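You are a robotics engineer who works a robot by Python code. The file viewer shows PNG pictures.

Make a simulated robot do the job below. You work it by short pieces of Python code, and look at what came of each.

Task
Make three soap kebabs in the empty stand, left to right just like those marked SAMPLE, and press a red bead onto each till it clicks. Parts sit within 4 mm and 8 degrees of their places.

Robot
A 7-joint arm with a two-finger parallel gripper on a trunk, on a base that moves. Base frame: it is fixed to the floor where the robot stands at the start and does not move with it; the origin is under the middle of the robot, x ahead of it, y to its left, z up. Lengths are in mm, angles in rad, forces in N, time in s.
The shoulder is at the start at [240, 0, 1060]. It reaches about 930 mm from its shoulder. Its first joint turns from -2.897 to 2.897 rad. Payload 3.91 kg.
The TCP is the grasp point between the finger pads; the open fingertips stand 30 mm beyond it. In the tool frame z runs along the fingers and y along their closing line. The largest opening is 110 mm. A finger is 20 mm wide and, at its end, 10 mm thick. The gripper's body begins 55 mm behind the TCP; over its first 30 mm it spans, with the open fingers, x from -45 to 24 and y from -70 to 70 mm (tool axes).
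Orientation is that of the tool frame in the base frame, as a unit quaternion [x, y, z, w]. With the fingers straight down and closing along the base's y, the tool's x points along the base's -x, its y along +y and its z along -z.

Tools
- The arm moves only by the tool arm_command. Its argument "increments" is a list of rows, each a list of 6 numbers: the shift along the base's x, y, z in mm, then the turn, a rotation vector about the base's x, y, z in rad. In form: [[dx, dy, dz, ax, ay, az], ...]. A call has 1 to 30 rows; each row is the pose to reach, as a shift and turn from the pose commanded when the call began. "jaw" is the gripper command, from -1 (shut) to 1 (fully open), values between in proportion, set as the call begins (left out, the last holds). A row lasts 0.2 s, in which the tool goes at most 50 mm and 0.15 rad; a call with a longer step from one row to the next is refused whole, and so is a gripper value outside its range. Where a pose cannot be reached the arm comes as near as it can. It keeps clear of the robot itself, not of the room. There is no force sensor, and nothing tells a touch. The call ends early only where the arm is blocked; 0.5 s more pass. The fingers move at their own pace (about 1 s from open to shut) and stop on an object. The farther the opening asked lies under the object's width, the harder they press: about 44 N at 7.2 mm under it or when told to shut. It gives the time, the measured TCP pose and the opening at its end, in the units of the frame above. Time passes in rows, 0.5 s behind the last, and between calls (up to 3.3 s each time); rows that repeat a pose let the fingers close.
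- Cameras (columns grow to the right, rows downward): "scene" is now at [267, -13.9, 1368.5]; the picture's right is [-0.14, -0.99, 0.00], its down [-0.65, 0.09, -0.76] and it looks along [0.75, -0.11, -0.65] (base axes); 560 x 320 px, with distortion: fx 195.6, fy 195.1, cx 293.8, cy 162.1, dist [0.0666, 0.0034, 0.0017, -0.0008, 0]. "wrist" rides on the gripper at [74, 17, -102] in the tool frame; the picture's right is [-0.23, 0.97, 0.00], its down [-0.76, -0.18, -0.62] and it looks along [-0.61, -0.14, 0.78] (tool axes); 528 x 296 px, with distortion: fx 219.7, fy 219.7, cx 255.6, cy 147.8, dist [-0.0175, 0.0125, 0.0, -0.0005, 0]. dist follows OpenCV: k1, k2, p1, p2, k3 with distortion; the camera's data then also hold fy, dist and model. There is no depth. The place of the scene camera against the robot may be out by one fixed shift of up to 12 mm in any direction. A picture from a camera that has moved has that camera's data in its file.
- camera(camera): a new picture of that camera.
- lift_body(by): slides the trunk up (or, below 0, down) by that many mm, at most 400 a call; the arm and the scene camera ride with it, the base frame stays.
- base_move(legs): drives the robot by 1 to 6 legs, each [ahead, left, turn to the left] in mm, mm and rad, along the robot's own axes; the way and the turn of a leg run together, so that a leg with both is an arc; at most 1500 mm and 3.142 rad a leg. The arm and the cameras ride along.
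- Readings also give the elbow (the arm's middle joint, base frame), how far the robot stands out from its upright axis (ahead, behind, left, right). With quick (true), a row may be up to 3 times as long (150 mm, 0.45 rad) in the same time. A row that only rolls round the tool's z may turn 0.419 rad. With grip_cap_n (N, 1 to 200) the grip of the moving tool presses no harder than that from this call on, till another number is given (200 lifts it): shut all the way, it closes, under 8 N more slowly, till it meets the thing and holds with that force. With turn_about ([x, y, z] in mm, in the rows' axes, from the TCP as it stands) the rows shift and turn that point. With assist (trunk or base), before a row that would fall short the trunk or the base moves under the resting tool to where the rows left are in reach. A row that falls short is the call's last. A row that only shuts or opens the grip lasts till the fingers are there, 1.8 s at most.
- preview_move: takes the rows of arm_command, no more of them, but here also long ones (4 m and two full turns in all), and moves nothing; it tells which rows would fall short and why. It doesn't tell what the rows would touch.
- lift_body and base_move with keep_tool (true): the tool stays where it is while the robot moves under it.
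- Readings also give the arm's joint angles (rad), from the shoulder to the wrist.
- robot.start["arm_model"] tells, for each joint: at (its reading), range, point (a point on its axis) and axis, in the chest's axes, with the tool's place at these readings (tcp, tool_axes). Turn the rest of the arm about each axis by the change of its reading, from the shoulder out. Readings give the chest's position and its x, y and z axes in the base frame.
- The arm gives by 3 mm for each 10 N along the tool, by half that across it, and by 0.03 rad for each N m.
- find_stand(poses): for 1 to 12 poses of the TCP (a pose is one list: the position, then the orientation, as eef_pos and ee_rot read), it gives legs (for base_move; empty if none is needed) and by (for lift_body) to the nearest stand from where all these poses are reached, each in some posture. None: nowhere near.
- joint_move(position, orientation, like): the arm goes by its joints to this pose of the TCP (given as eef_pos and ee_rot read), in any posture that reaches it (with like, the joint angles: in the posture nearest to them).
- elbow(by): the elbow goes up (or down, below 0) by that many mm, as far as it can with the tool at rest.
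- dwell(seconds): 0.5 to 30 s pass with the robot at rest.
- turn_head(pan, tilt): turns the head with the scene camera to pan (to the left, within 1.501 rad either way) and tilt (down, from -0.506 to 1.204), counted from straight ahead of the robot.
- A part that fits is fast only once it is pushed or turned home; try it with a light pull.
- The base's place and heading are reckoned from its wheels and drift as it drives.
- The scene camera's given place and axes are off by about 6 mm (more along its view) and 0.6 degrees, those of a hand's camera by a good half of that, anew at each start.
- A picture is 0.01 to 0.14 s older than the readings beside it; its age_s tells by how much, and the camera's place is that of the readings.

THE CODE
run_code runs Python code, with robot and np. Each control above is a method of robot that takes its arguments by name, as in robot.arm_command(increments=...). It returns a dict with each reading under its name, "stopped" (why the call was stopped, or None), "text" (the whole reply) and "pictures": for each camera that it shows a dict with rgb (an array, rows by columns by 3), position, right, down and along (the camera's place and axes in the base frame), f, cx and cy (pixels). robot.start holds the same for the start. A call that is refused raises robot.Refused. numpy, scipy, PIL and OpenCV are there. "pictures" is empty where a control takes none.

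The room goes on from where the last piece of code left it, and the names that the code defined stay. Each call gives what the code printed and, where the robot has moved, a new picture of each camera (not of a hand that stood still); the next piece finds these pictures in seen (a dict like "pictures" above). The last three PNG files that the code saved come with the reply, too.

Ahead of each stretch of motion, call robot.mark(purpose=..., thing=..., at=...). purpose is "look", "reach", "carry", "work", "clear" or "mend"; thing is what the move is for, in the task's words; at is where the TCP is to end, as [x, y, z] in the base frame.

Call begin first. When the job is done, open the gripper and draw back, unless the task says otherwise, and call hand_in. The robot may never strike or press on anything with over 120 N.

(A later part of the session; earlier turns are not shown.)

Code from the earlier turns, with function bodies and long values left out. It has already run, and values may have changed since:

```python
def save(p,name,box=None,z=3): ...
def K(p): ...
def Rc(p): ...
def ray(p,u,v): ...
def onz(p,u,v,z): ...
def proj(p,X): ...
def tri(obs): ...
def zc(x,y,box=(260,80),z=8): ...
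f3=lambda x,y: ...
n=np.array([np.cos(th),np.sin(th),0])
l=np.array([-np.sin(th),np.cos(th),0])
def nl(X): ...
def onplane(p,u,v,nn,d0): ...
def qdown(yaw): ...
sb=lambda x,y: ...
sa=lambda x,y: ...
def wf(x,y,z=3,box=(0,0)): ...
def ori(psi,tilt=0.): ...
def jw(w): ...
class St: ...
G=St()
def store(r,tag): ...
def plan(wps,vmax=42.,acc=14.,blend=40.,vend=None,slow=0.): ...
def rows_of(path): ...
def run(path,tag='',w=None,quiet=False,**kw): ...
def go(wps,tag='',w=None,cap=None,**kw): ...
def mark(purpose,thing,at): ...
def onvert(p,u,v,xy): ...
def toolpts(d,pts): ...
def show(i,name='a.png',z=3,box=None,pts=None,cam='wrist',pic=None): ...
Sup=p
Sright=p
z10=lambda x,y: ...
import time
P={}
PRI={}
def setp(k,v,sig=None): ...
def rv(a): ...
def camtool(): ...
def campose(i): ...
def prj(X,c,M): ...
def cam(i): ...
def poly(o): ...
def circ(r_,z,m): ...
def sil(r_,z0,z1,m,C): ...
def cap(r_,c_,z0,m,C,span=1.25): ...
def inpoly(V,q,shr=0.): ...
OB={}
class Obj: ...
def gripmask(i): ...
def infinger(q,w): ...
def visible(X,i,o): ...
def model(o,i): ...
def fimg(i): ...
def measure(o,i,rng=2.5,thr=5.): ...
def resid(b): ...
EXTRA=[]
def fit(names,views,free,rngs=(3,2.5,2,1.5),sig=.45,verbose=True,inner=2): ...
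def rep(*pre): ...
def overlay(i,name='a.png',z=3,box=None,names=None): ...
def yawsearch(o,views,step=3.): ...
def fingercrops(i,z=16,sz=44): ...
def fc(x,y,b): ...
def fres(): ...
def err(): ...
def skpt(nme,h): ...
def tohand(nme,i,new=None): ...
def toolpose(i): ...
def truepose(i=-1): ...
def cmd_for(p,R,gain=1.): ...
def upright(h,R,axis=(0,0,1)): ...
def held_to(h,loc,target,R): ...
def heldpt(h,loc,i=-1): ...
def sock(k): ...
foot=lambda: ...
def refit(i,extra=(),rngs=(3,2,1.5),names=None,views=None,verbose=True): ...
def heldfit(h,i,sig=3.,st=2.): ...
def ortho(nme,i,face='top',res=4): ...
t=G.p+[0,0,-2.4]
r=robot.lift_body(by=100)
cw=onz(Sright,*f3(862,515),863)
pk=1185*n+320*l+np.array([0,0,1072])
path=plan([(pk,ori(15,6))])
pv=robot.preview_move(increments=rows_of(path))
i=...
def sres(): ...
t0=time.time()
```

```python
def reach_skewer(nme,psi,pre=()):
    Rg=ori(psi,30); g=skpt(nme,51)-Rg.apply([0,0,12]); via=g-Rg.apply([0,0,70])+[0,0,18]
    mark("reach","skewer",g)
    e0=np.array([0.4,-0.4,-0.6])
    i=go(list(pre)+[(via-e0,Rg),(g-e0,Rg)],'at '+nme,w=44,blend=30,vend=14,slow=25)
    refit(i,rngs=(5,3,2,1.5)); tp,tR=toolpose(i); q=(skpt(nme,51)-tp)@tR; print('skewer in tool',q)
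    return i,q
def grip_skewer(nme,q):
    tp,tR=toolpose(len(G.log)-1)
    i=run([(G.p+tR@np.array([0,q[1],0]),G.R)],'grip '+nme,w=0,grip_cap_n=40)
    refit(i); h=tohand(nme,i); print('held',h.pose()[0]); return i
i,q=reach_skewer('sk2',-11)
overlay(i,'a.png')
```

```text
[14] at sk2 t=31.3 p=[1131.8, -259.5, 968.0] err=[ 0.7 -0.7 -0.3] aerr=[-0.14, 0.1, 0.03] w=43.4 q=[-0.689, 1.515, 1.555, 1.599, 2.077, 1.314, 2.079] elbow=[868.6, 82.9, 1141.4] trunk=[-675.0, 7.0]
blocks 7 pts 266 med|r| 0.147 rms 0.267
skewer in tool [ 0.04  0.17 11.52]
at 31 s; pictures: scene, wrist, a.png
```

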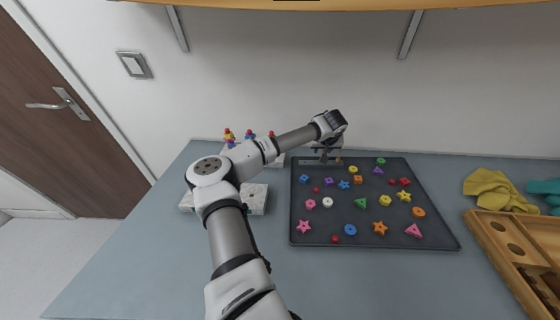

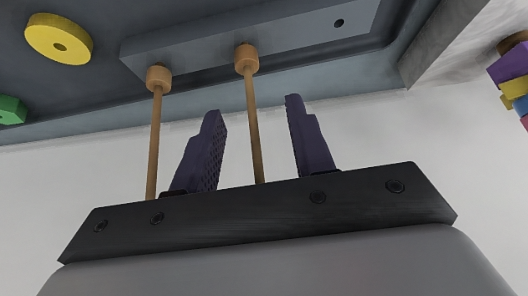

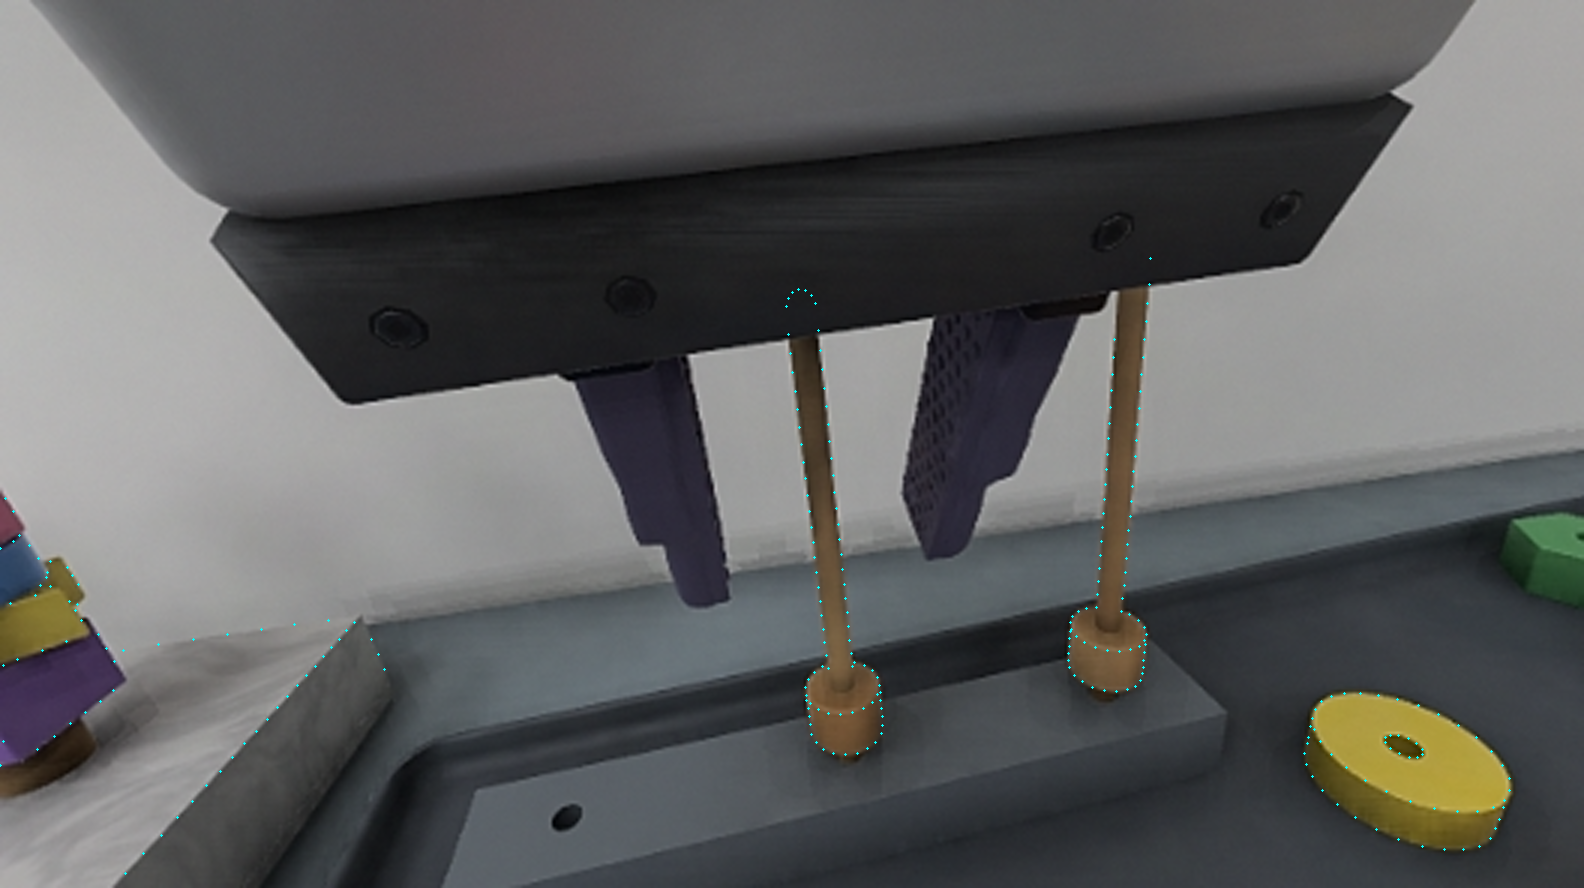

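```python
E_ST=np.array([1.5,-0.7,-0.2])  # following error seen at the stand
def carry_skewer(h,k,psi=0,e=E_ST):
    Rt=upright(h,ori(psi,30)); t=held_to(h,foot(),sock(k)+[0,0,7],Rt)-e
    mark("carry","skewer",t-[0,0,36])
    i=go([(G.p+[0,0,62],None),(t+[0,0,24],Rt),(t,Rt)],'above socket '+k,blend=[22,20])
    refit(i,[h],rngs=(5,3,2,1.5)); rep(h)
    print('foot - socket',heldpt(h,foot())-sock(k),'axis',OB[h].wpose(i)[1][:,2]*57.3,'true-cmd',truepose()[0]-G.p)
    return i
grip_skewer('sk2',q)
i=carry_skewer('sk2@h','M')
overlay(i,'a.png'); overlay(i,'b.png',z=10,box=(245,205,335,296))
```

```text
[15] grip sk2 t=32.2 p=[1131.8, -259.7, 967.9] err=[ 0.7 -1.1 -0.4] aerr=[-0.14, 0.1, 0.03] w=4.7 q=[-0.689, 1.515, 1.555, 1.599, 2.077, 1.314, 2.079] elbow=[868.6, 82.9, 1141.4] trunk=[-675.0, 7.0]
blocks 7 pts 240 med|r| 0.156 rms 0.299
held [25.53  0.46 55.65]
[16] above socket M t=35.7 p=[1025.1, 121.8, 1005.8] err=[ 1.2 -1.2 -1.4] aerr=[-0.25, -0.05, -0.01] w=4.7 q=[-1.674, 1.504, 1.45, 2.073, 1.901, 1.3, 2.429] elbow=[624.2, 321.3, 1133.8] trunk=[-675.0, 7.0]
blocks 12 pts 440 med|r| 0.188 rms 0.339
sk2@h.x=25.56±0.18; sk2@h.y=0.26±0.10; sk2@h.z=55.76±0.46; sk2@h.ta=-0.22±0.29; sk2@h.tb=0.19±0.53
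foot - socket [-0.61 -0.78  6.03] axis [ 0.12  0.36 57.3 ] true-cmd [ 0.92 -0.92 -1.06]
at 36 s; pictures: scene, wrist, a.png, b.png
```

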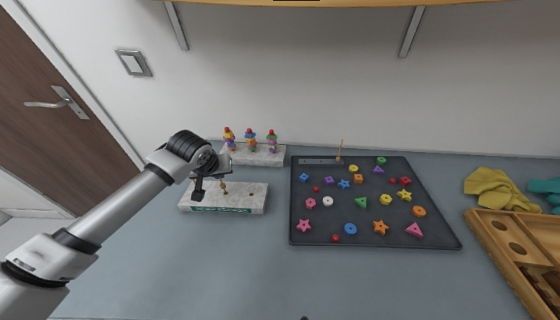

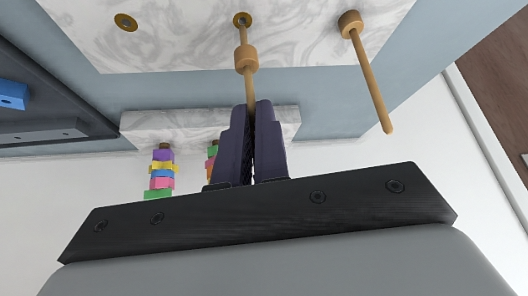

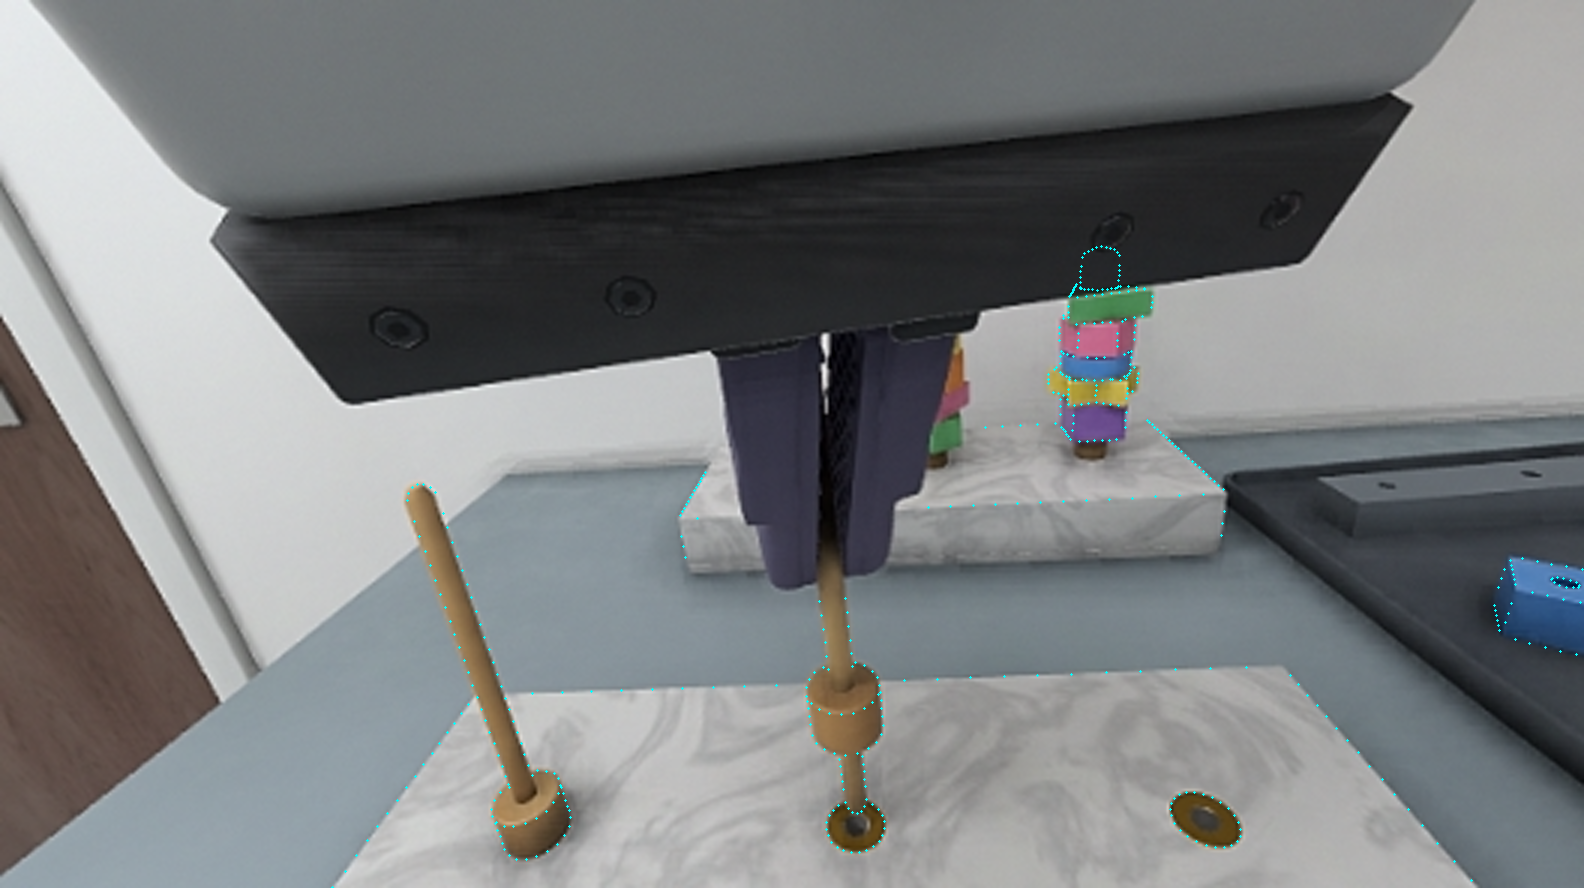

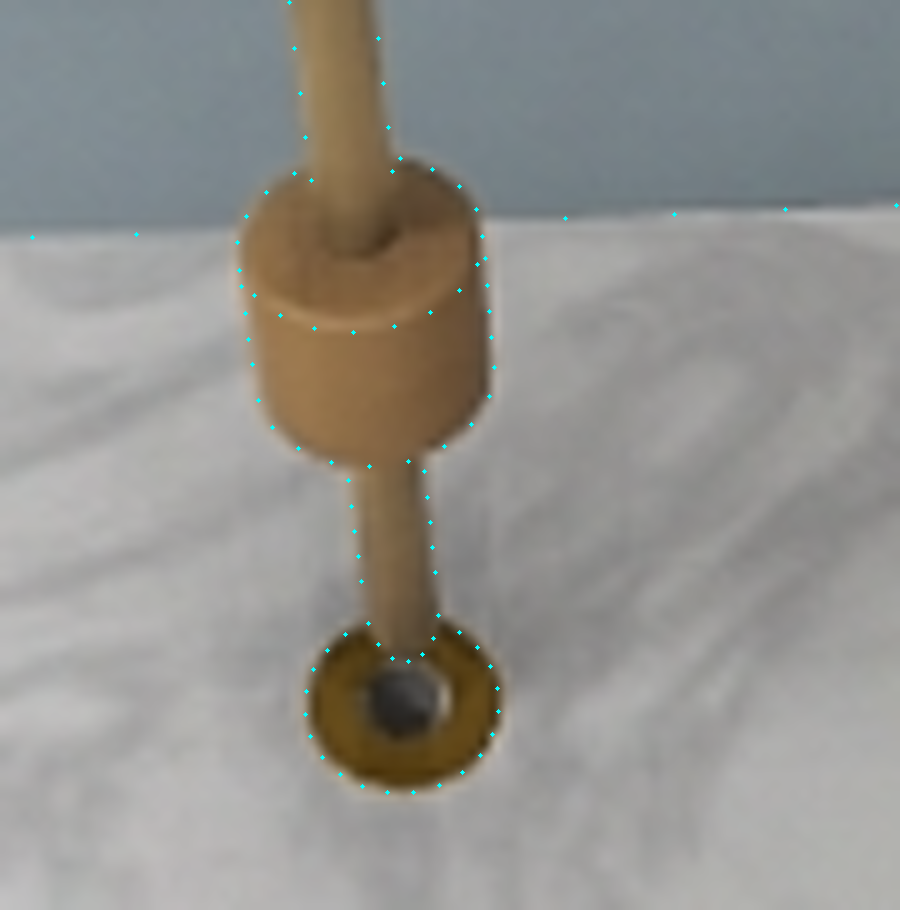

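```python
def insert_skewer(h,k):
    c=heldpt(h,(0,0,0)); f=heldpt(h,foot()); d=sock(k)-(f*.7+c*.3); d[2]=0
    t=G.p+d+[0,0,908.6-c[2]]
    mark("carry","skewer",t)
    i=go([(G.p+d+[0,0,-2],None),(t,None)],'insert '+k,vmax=9,acc=5,blend=1.5)
    refit(i); c=heldpt(h,(0,0,0)); print('collar top',c,'true-cmd',truepose()[0]-G.p)
    if c[2]>911.5: print('NOT SEATED'); return i
    mark("clear","skewer",t)
    i=run([(G.p,G.R)],'open '+k,w=44); OB[h].views[1]=i-1
    Obj('k'+k,'sk',(*sock(k)[:2],910.1),views=(i,9999),zf=['kz'],tilt=True)
    for a in 'xy': PRI[f'k{k}.{a}']=(P[f'k{k}.{a}'],.5)
    refit(i,['k'+k]); rep('k'); return i
i=insert_skewer('sk2@h','M')
overlay(i,'a.png')
```

```text
[17] insert M t=37.1 p=[1025.2, 123.5, 971.3] err=[ 0.7 -0.2  0.6] aerr=[-0.28, -0.05, 0.1] w=4.7 q=[-1.682, 1.464, 1.522, 2.073, 1.97, 1.255, 2.423] elbow=[619.9, 320.2, 1116.8] trunk=[-669.0, 13.0]
blocks 8 pts 330 med|r| 0.164 rms 0.336
collar top [1031.1   122.49  910.34] true-cmd [ 0.81 -1.06  0.68]
[18] open M t=38.1 p=[1025.1, 123.5, 969.5] err=[ 0.6 -0.2 -1.2] aerr=[-0.28, -0.05, 0.1] w=43.8 q=[-1.682, 1.463, 1.525, 2.075, 1.974, 1.253, 2.423] elbow=[621.6, 321.2, 1116.3] trunk=[-669.0, 13.0]
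blocks 10 pts 350 med|r| 0.152 rms 0.315
kM.x=1031.48±0.19; kM.y=122.32±0.12; kM.ta=0.14±0.22; kM.tb=0.14±1.13
at 38 s; pictures: scene, wrist, a.png
```

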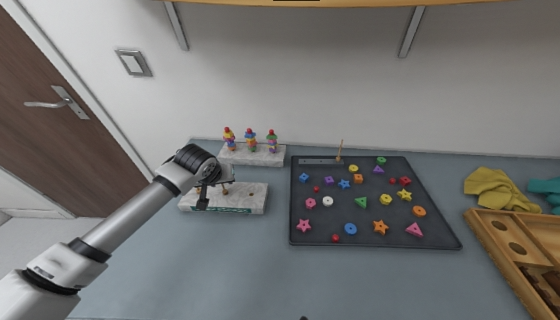

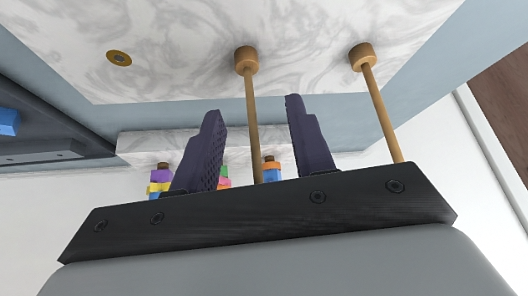

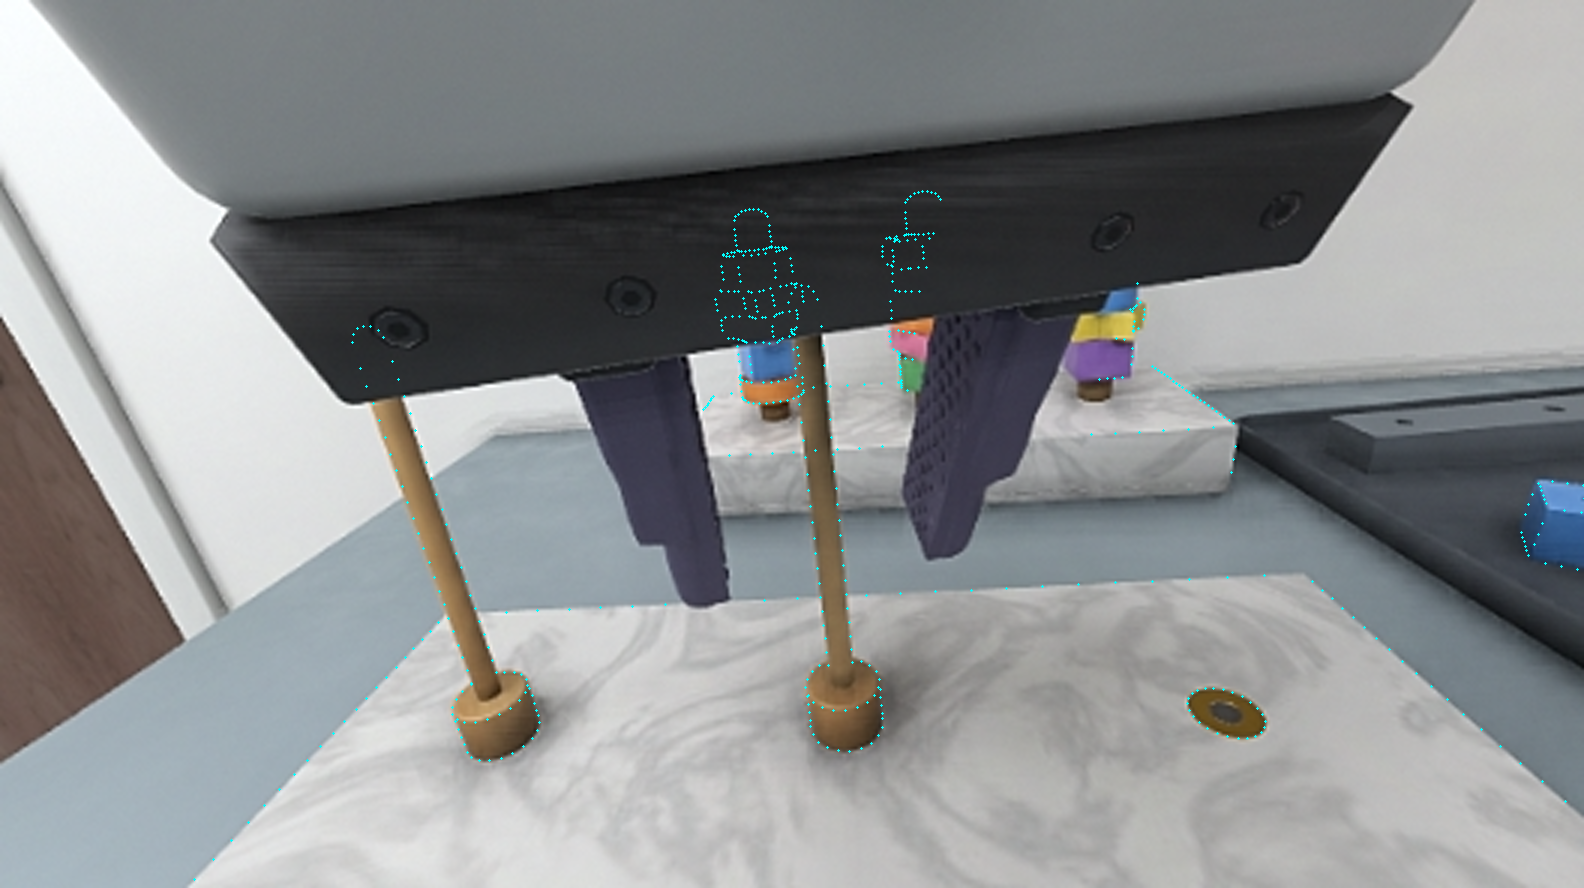

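```python
back=G.p-G.R.apply([0,0,78])
i,q=reach_skewer('sk3',-11,pre=[(back,None)])
if abs(q[1])<4 and abs(q[0])<4:
    grip_skewer('sk3',q)
    i=carry_skewer('sk3@h','R',e=np.array([0.9,-0.9,-0.9]))
overlay(i,'a.png')
```

```text
[19] at sk3 t=42.2 p=[1118.7, -328.8, 967.2] err=[ 1.8 -1.4 -1.1] aerr=[0.09, 0.19, 0.09] w=43.8 q=[-0.525, 1.574, 1.595, 1.515, 2.039, 1.318, 1.986] elbow=[880.9, 27.3, 1156.1] trunk=[-669.0, 13.0]
blocks 3 pts 128 med|r| 0.14 rms 0.271
skewer in tool [ 0.69  1.06 11.73]
[20] grip sk3 t=43.1 p=[1119.0, -328.1, 968.2] err=[ 1.9 -1.8 -0.1] aerr=[0.09, 0.19, 0.09] w=4.6 q=[-0.529, 1.574, 1.595, 1.517, 2.039, 1.316, 1.988] elbow=[880.9, 27.3, 1156.1] trunk=[-669.0, 13.0]
blocks 3 pts 99 med|r| 0.146 rms 0.265
held [25.76  0.31 55.63]
[21] above socket R t=46.3 p=[1001.1, 34.6, 1008.0] err=[-0.7 -1.7 -0. ] aerr=[0.22, 0.03, -0.11] w=4.6 q=[-1.555, 1.569, 1.477, 2.224, 1.948, 1.351, 2.149] elbow=[664.0, 309.4, 1153.8] trunk=[-669.0, 13.0]
blocks 13 pts 545 med|r| 0.245 rms 0.42
sk3@h.x=25.61±0.18; sk3@h.y=0.23±0.11; sk3@h.z=55.73±0.46; sk3@h.ta=-0.21±0.30; sk3@h.tb=-0.08±0.53
foot - socket [-0.9  -1.59  7.32] axis [-0.1  -0.18 57.3 ] true-cmd [-0.23 -2.93 -0.56]
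at 46 s; pictures: scene, wrist, a.png
```

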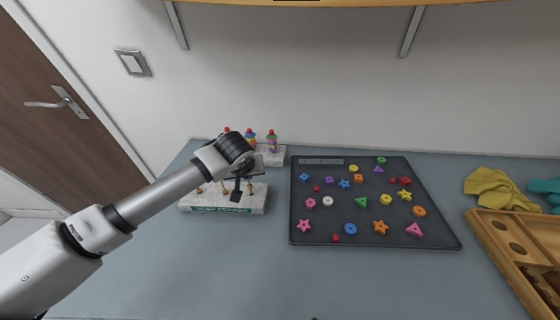

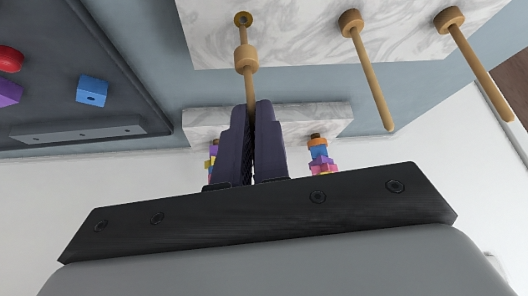

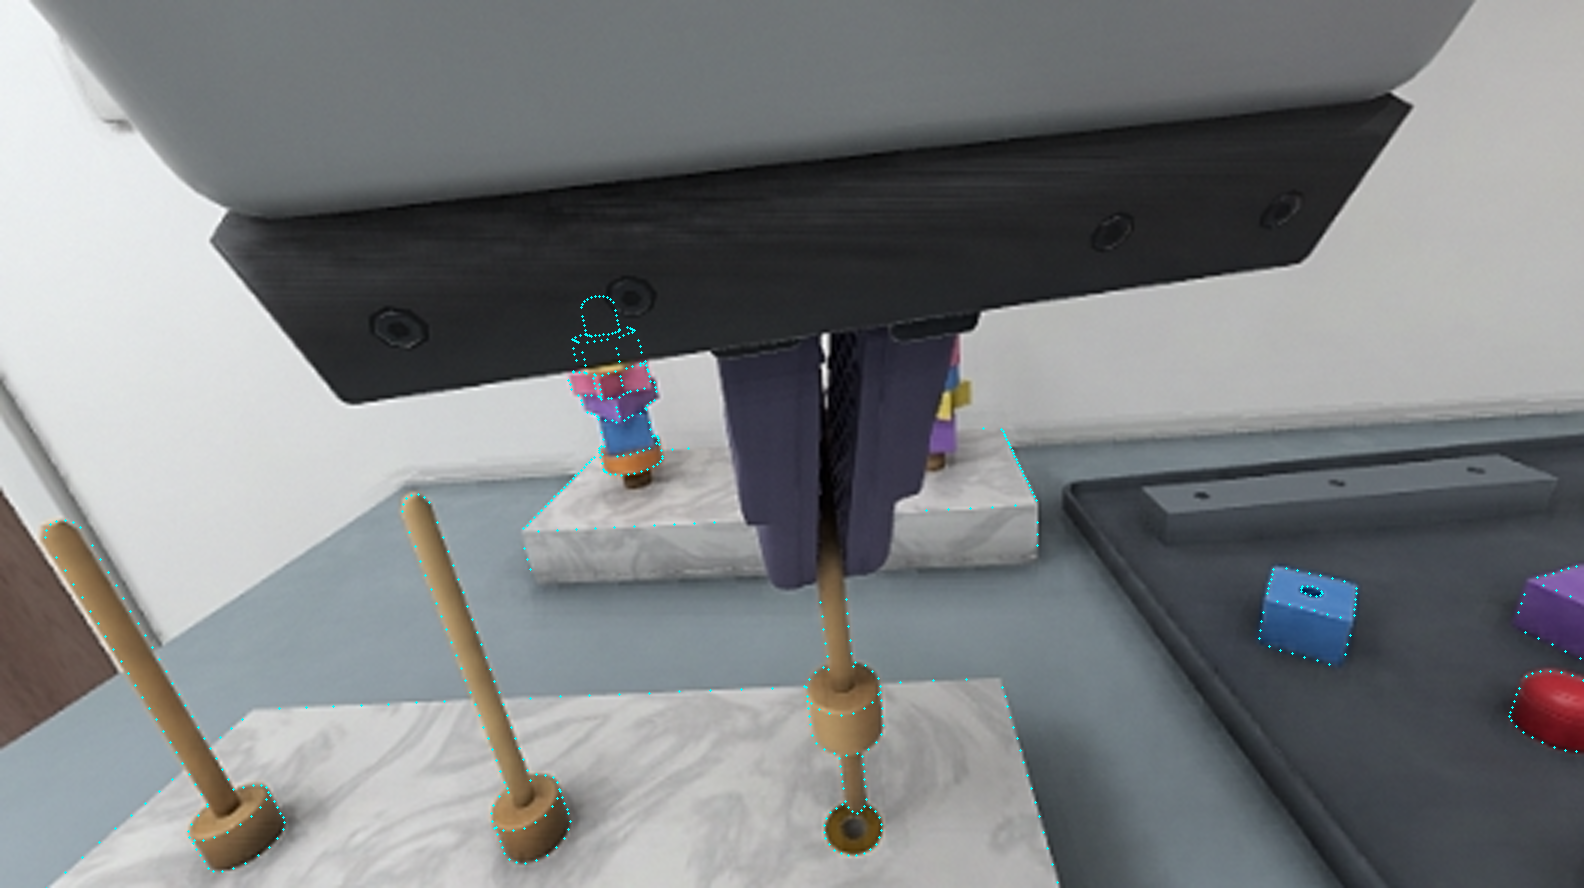

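```python
for k in 'LM':
    for a in ('ta','tb'): PRI[f'k{k}.{a}']=(0,.7)
fit([k for k,o in OB.items() if o.on(21)],[12,16,18,21],lambda k:k.startswith(('v12.','v16.','v18.','v21.','kL','kM','kz','sock','sk3@h')) and k!='sock.R',rngs=(3,2,1.5)); rep('k','sock','v21','sk3')
print('foot - socket',heldpt('sk3@h',foot())-sock('R'))
i=insert_skewer('sk3@h','R')
overlay(i,'a.png')
```

```text
blocks 44 pts 1567 med|r| 0.128 rms 0.281
v21.x=-0.09±0.13; v21.y=-0.43±0.15; v21.z=-0.33±0.13; v21.a=0.07±0.03; v21.b=-0.02±0.04; v21.c=-0.01±0.03; sockM.x=1031.10±0.10; sockM.y=122.54±0.10; sock.r=3.50±10.00; sockR.x=1008.12±0.13; sockR.y=35.49±0.11; kL.x=1053.65±0.18; kL.y=209.49±0.10; kz=910.34±0.15; kL.ta=-0.01±0.09; kL.tb=-0.02±0.15; kM.x=1031.00±0.19; kM.y=122.67±0.11; kM.ta=0.00±0.09; kM.tb=-0.12±0.22; sk3@h.x=25.61±0.18; sk3@h.y=0.23±0.11; sk3@h.z=55.73±0.46; sk3@h.ta=-0.21±0.30; sk3@h.tb=-0.08±0.53
foot - socket [-1.31 -1.17  7.64]
[22] insert R t=47.9 p=[1003.6, 35.2, 969.9] err=[ 0.4 -2.3 -0. ] aerr=[0.0, 0.28, -0.17] w=4.6 q=[-1.559, 1.494, 1.566, 2.215, 2.054, 1.319, 2.152] elbow=[661.5, 307.3, 1135.8] trunk=[-669.0, 13.0]
blocks 9 pts 402 med|r| 0.17 rms 0.361
collar top [1008.96   35.89  910.03] true-cmd [ 0.35 -1.68  1.2 ]
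[23] open R t=49.3 p=[1004.7, 36.7, 969.1] err=[ 1.5 -0.8 -0.8] aerr=[-0.14, 0.14, -0.09] w=43.9 q=[-1.559, 1.492, 1.569, 2.213, 2.059, 1.316, 2.154] elbow=[664.0, 308.8, 1132.6] trunk=[-675.0, 7.0]
blocks 11 pts 411 med|r| 0.178 rms 0.365
kR.x=1008.47±0.19; kR.y=35.82±0.12; kR.ta=0.13±0.24; kR.tb=0.51±1.11
at 49 s; pictures: scene, wrist, a.png
```

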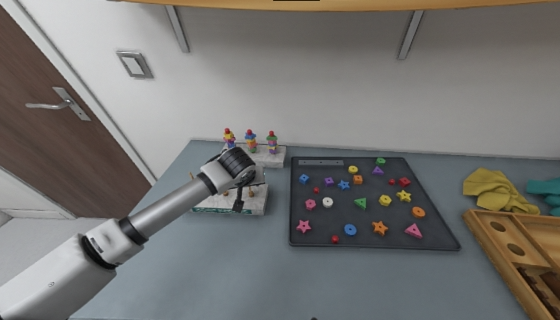

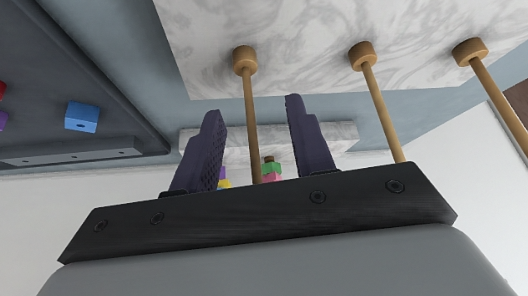

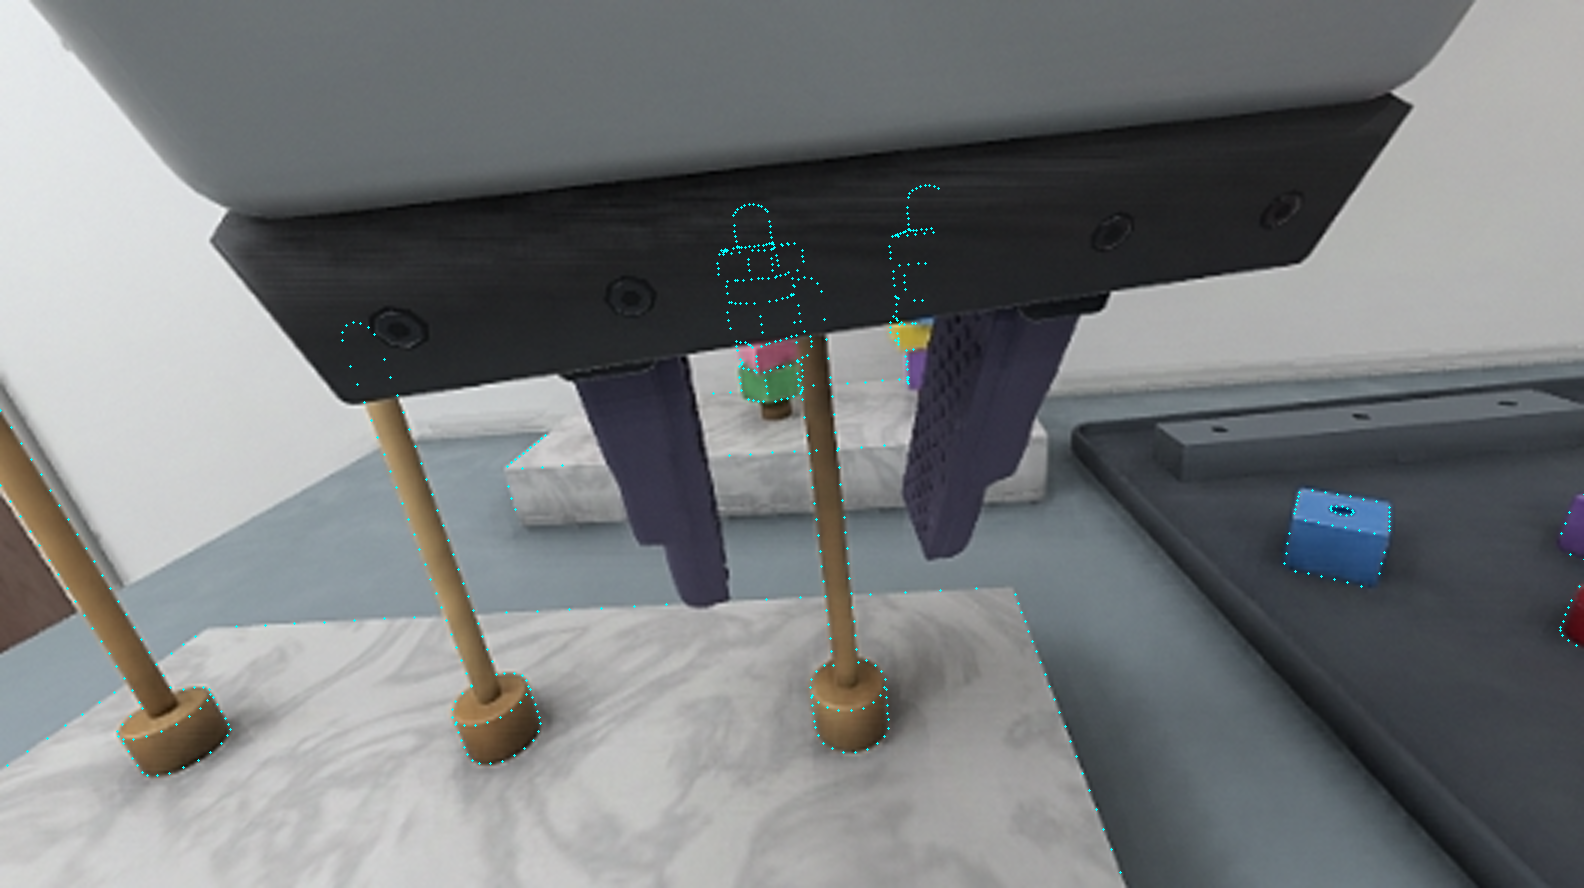

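```python
for a in ('ta','tb'): PRI['kR.'+a]=(0,.3)
Sx=G.log[21]['scene']
save(Sx,'a.png',(285,150,465,255),z=8)
show(19,'b.png')
for k,o in OB.items():
    if o.zf==['tray.z']: print(k,o.pose()[0],round(P[k+'.yaw'],1))
rep('k')
```

```text
blue cube [1064.59 -168.72  864.62] 84.5
purple cube [1031.5  -259.87  864.62] 47.9
orange cube [1022.47 -375.99  864.62] 30.6
red cube [ 976.53 -543.51  864.62] 57.1
blue star [1007.11 -313.3   864.62] 4.8
yellow star [ 920.22 -507.32  864.62] 53.2
orange star [ 821.22 -356.12  864.62] 34.2
pink star [ 869.68 -120.42  864.62] 20.5
yellow hex [ 913.56 -428.99  864.62] 61.2
pink hex [ 944.63 -162.44  864.62] 42.8
green tri [ 920.29 -343.35  864.62] 62.3
pink tri [ 795.19 -453.73  864.62] 79.6
yellow disc [1082.5  -384.22  864.62] 0.0
orange disc [ 851.48 -511.57  864.62] 0.0
white disc [ 945.3  -226.64  864.62] 0.0
beadA [1003.65 -201.3   864.62] 0.0
beadB [ 988.25 -501.32  864.62] 0.0
beadC [ 811.47 -203.4   864.62] 0.0
kR.x=1008.47±0.19; kR.y=35.82±0.12; kR.ta=0.13±0.24; kR.tb=0.51±1.11
at 49 s; pictures: a.png, b.png
```

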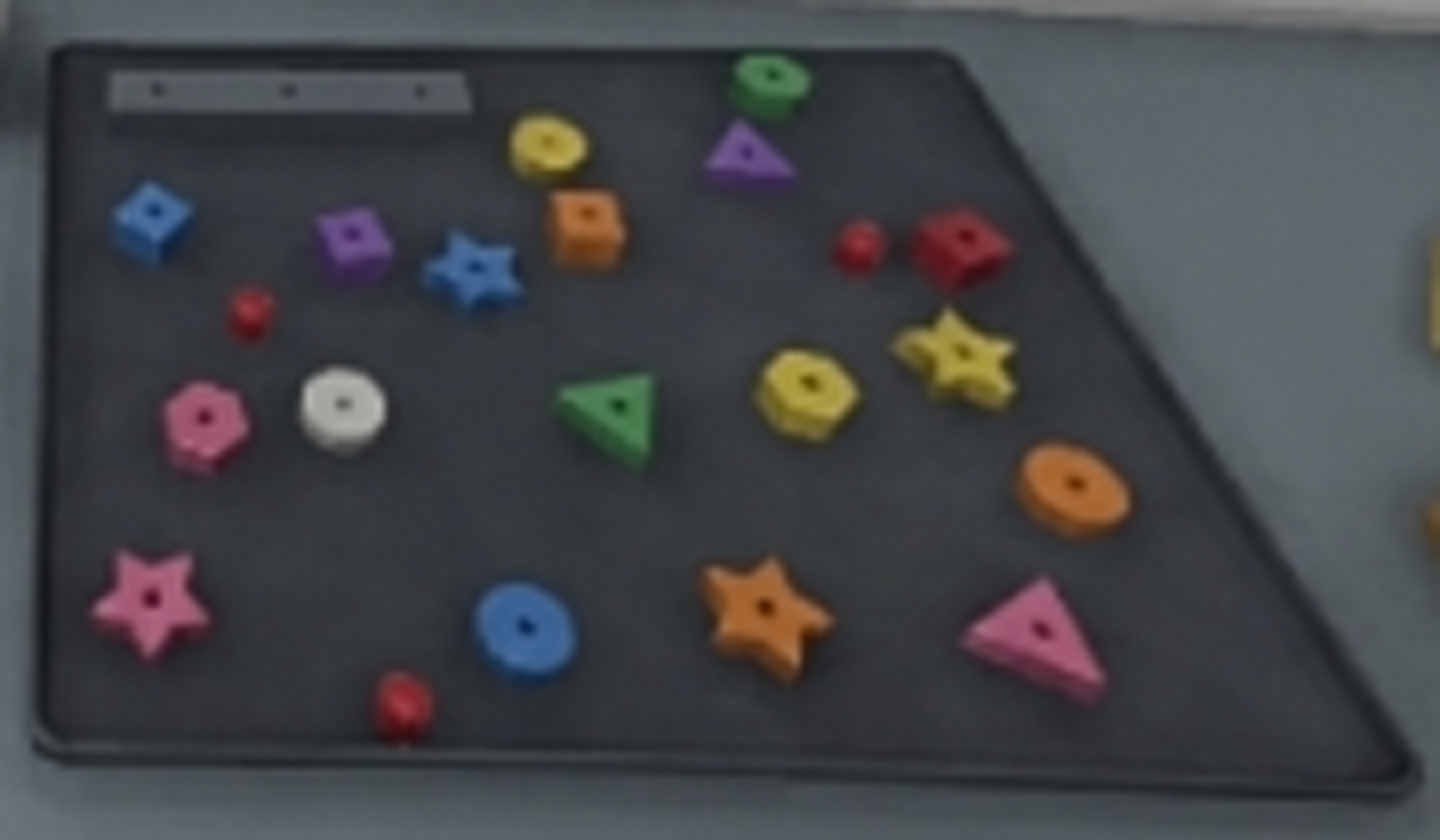

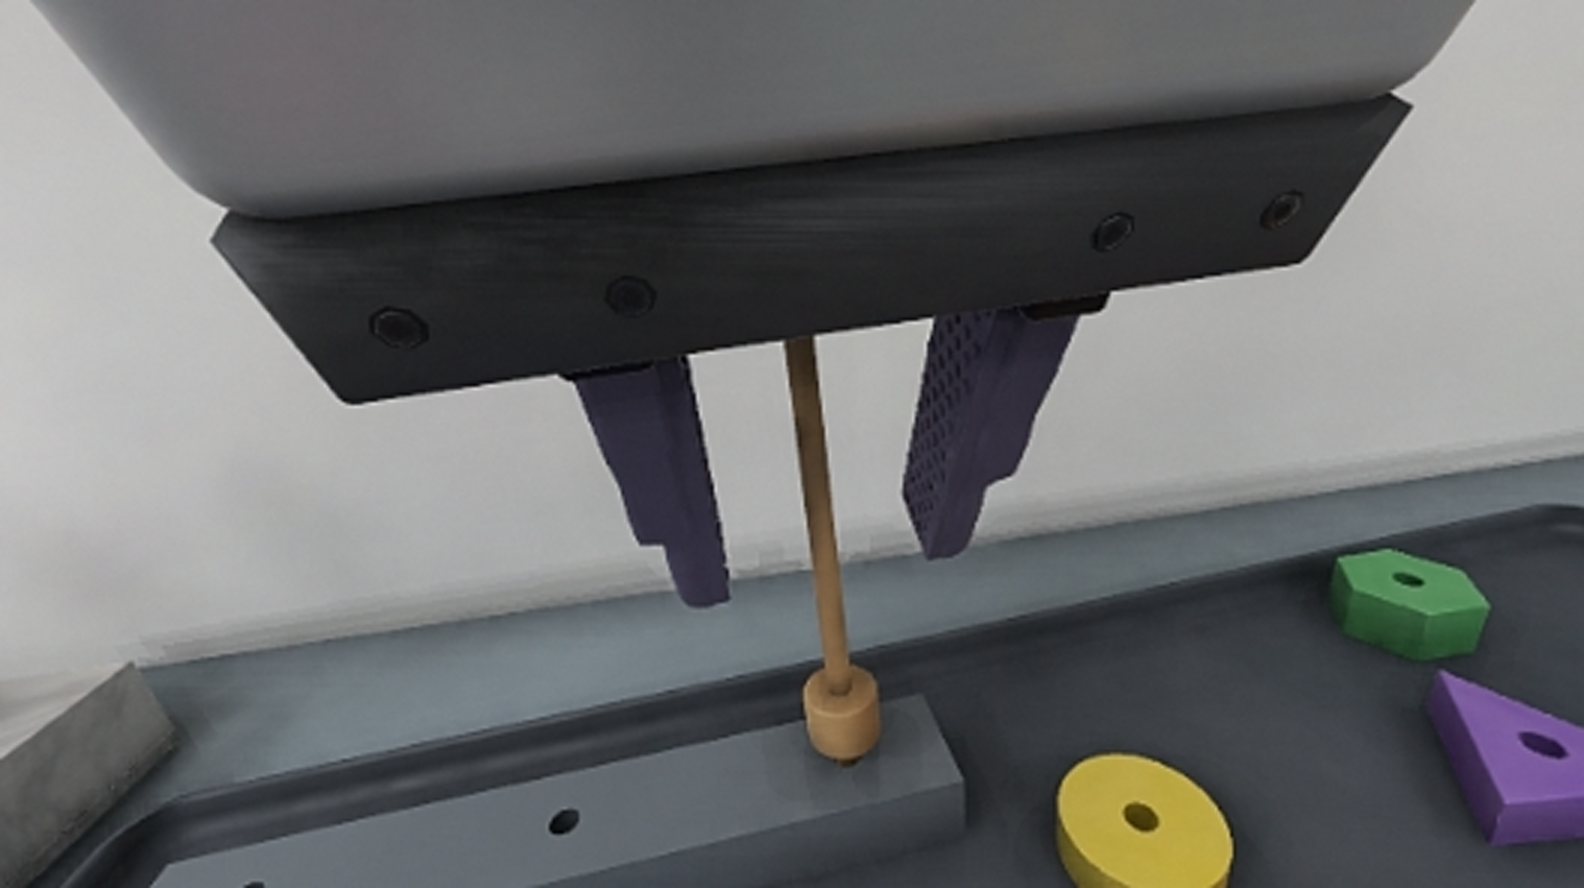

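```python
tz=P['tray.z']
for nme,k,q in [('green hex','hex',(1408,579)),('purple tri','tri',(1542,744))]:
    o=Obj(nme,k,onz(cam(19),*wf(*q),tz+P[k+'.h']),zf=['tray.z']); print(nme,yawsearch(o,[19]))
sx=lambda x,y: zc(x,y,(285,150),8)
ref={'white disc':(343,404),'orange star':(766,606),'pink star':(152,597),'green tri':(619,406),'pink hex':(205,416),'pink tri':(1043,629)}
dd=np.array([OB[k].pose()[0][:2]-onz(Sx,*sx(*q),tz+OB[k].height())[:2] for k,q in ref.items()]); print(dd)
Xb=onz(Sx,*sx(526,626),tz+12); Xb[:2]+=dd[[0,1,2]].mean(0); print(Xb)
Obj('blue disc','disc',Xb,zf=['tray.z'])
a=onz(cam(14),*wf(475,789),882.6); b=onz(cam(14),*wf(1225,711),882.6); print(a,b)
Obj('rack','box',((P['sk2.x']),(P['sk2.y']),tz),yaw=-11.8,zf=['tray.z']); setp('rack.w',30,5);setp('rack.l',190,10);setp('rack.h',20,4)
overlay(14,'a.png')
fit(list(OB),[0,1,2,14,19,21,23],lambda k:k.startswith(('green hex','purple tri','blue disc','rack','kR','v14.','v19.','v23.')),rngs=(4,3,2,1.5)); rep('green','purple','blue','rack','kR')
overlay(19,'b.png')
```

```text
green hex (192.80524877144495, np.float64(15.0))
purple tri (148.27580390719592, np.float64(102.0))
[[ 3.   -4.55]
 [ 3.35 -0.96]
 [ 3.93 -4.44]
 [ 2.75 -1.9 ]
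 [ 1.1  -4.28]
 [ 4.02  0.66]]
[ 830.67 -262.52  876.62]
[1174.51 -169.02  882.6 ] [1105.63 -352.34  882.6 ]
blocks 115 pts 4597 med|r| 0.141 rms 0.318
kR.x=1008.46±0.19; kR.y=35.82±0.11; kR.ta=0.03±0.13; kR.tb=0.02±0.29; green hex.x=1103.16±0.17; green hex.y=-517.45±0.29; green hex.yaw=13.80±0.76; purple tri.x=1054.45±0.18; purple tri.y=-478.14±0.26; purple tri.yaw=100.45±0.39; blue disc.x=831.38±0.58; blue disc.y=-261.30±1.22; rack.x=1137.64±0.13; rack.y=-260.24±0.08; rack.yaw=-11.67±0.08; rack.w=30.12±0.14; rack.l=190.16±0.15; rack.h=20.17±0.12
at 49 s; pictures: a.png, b.png
```

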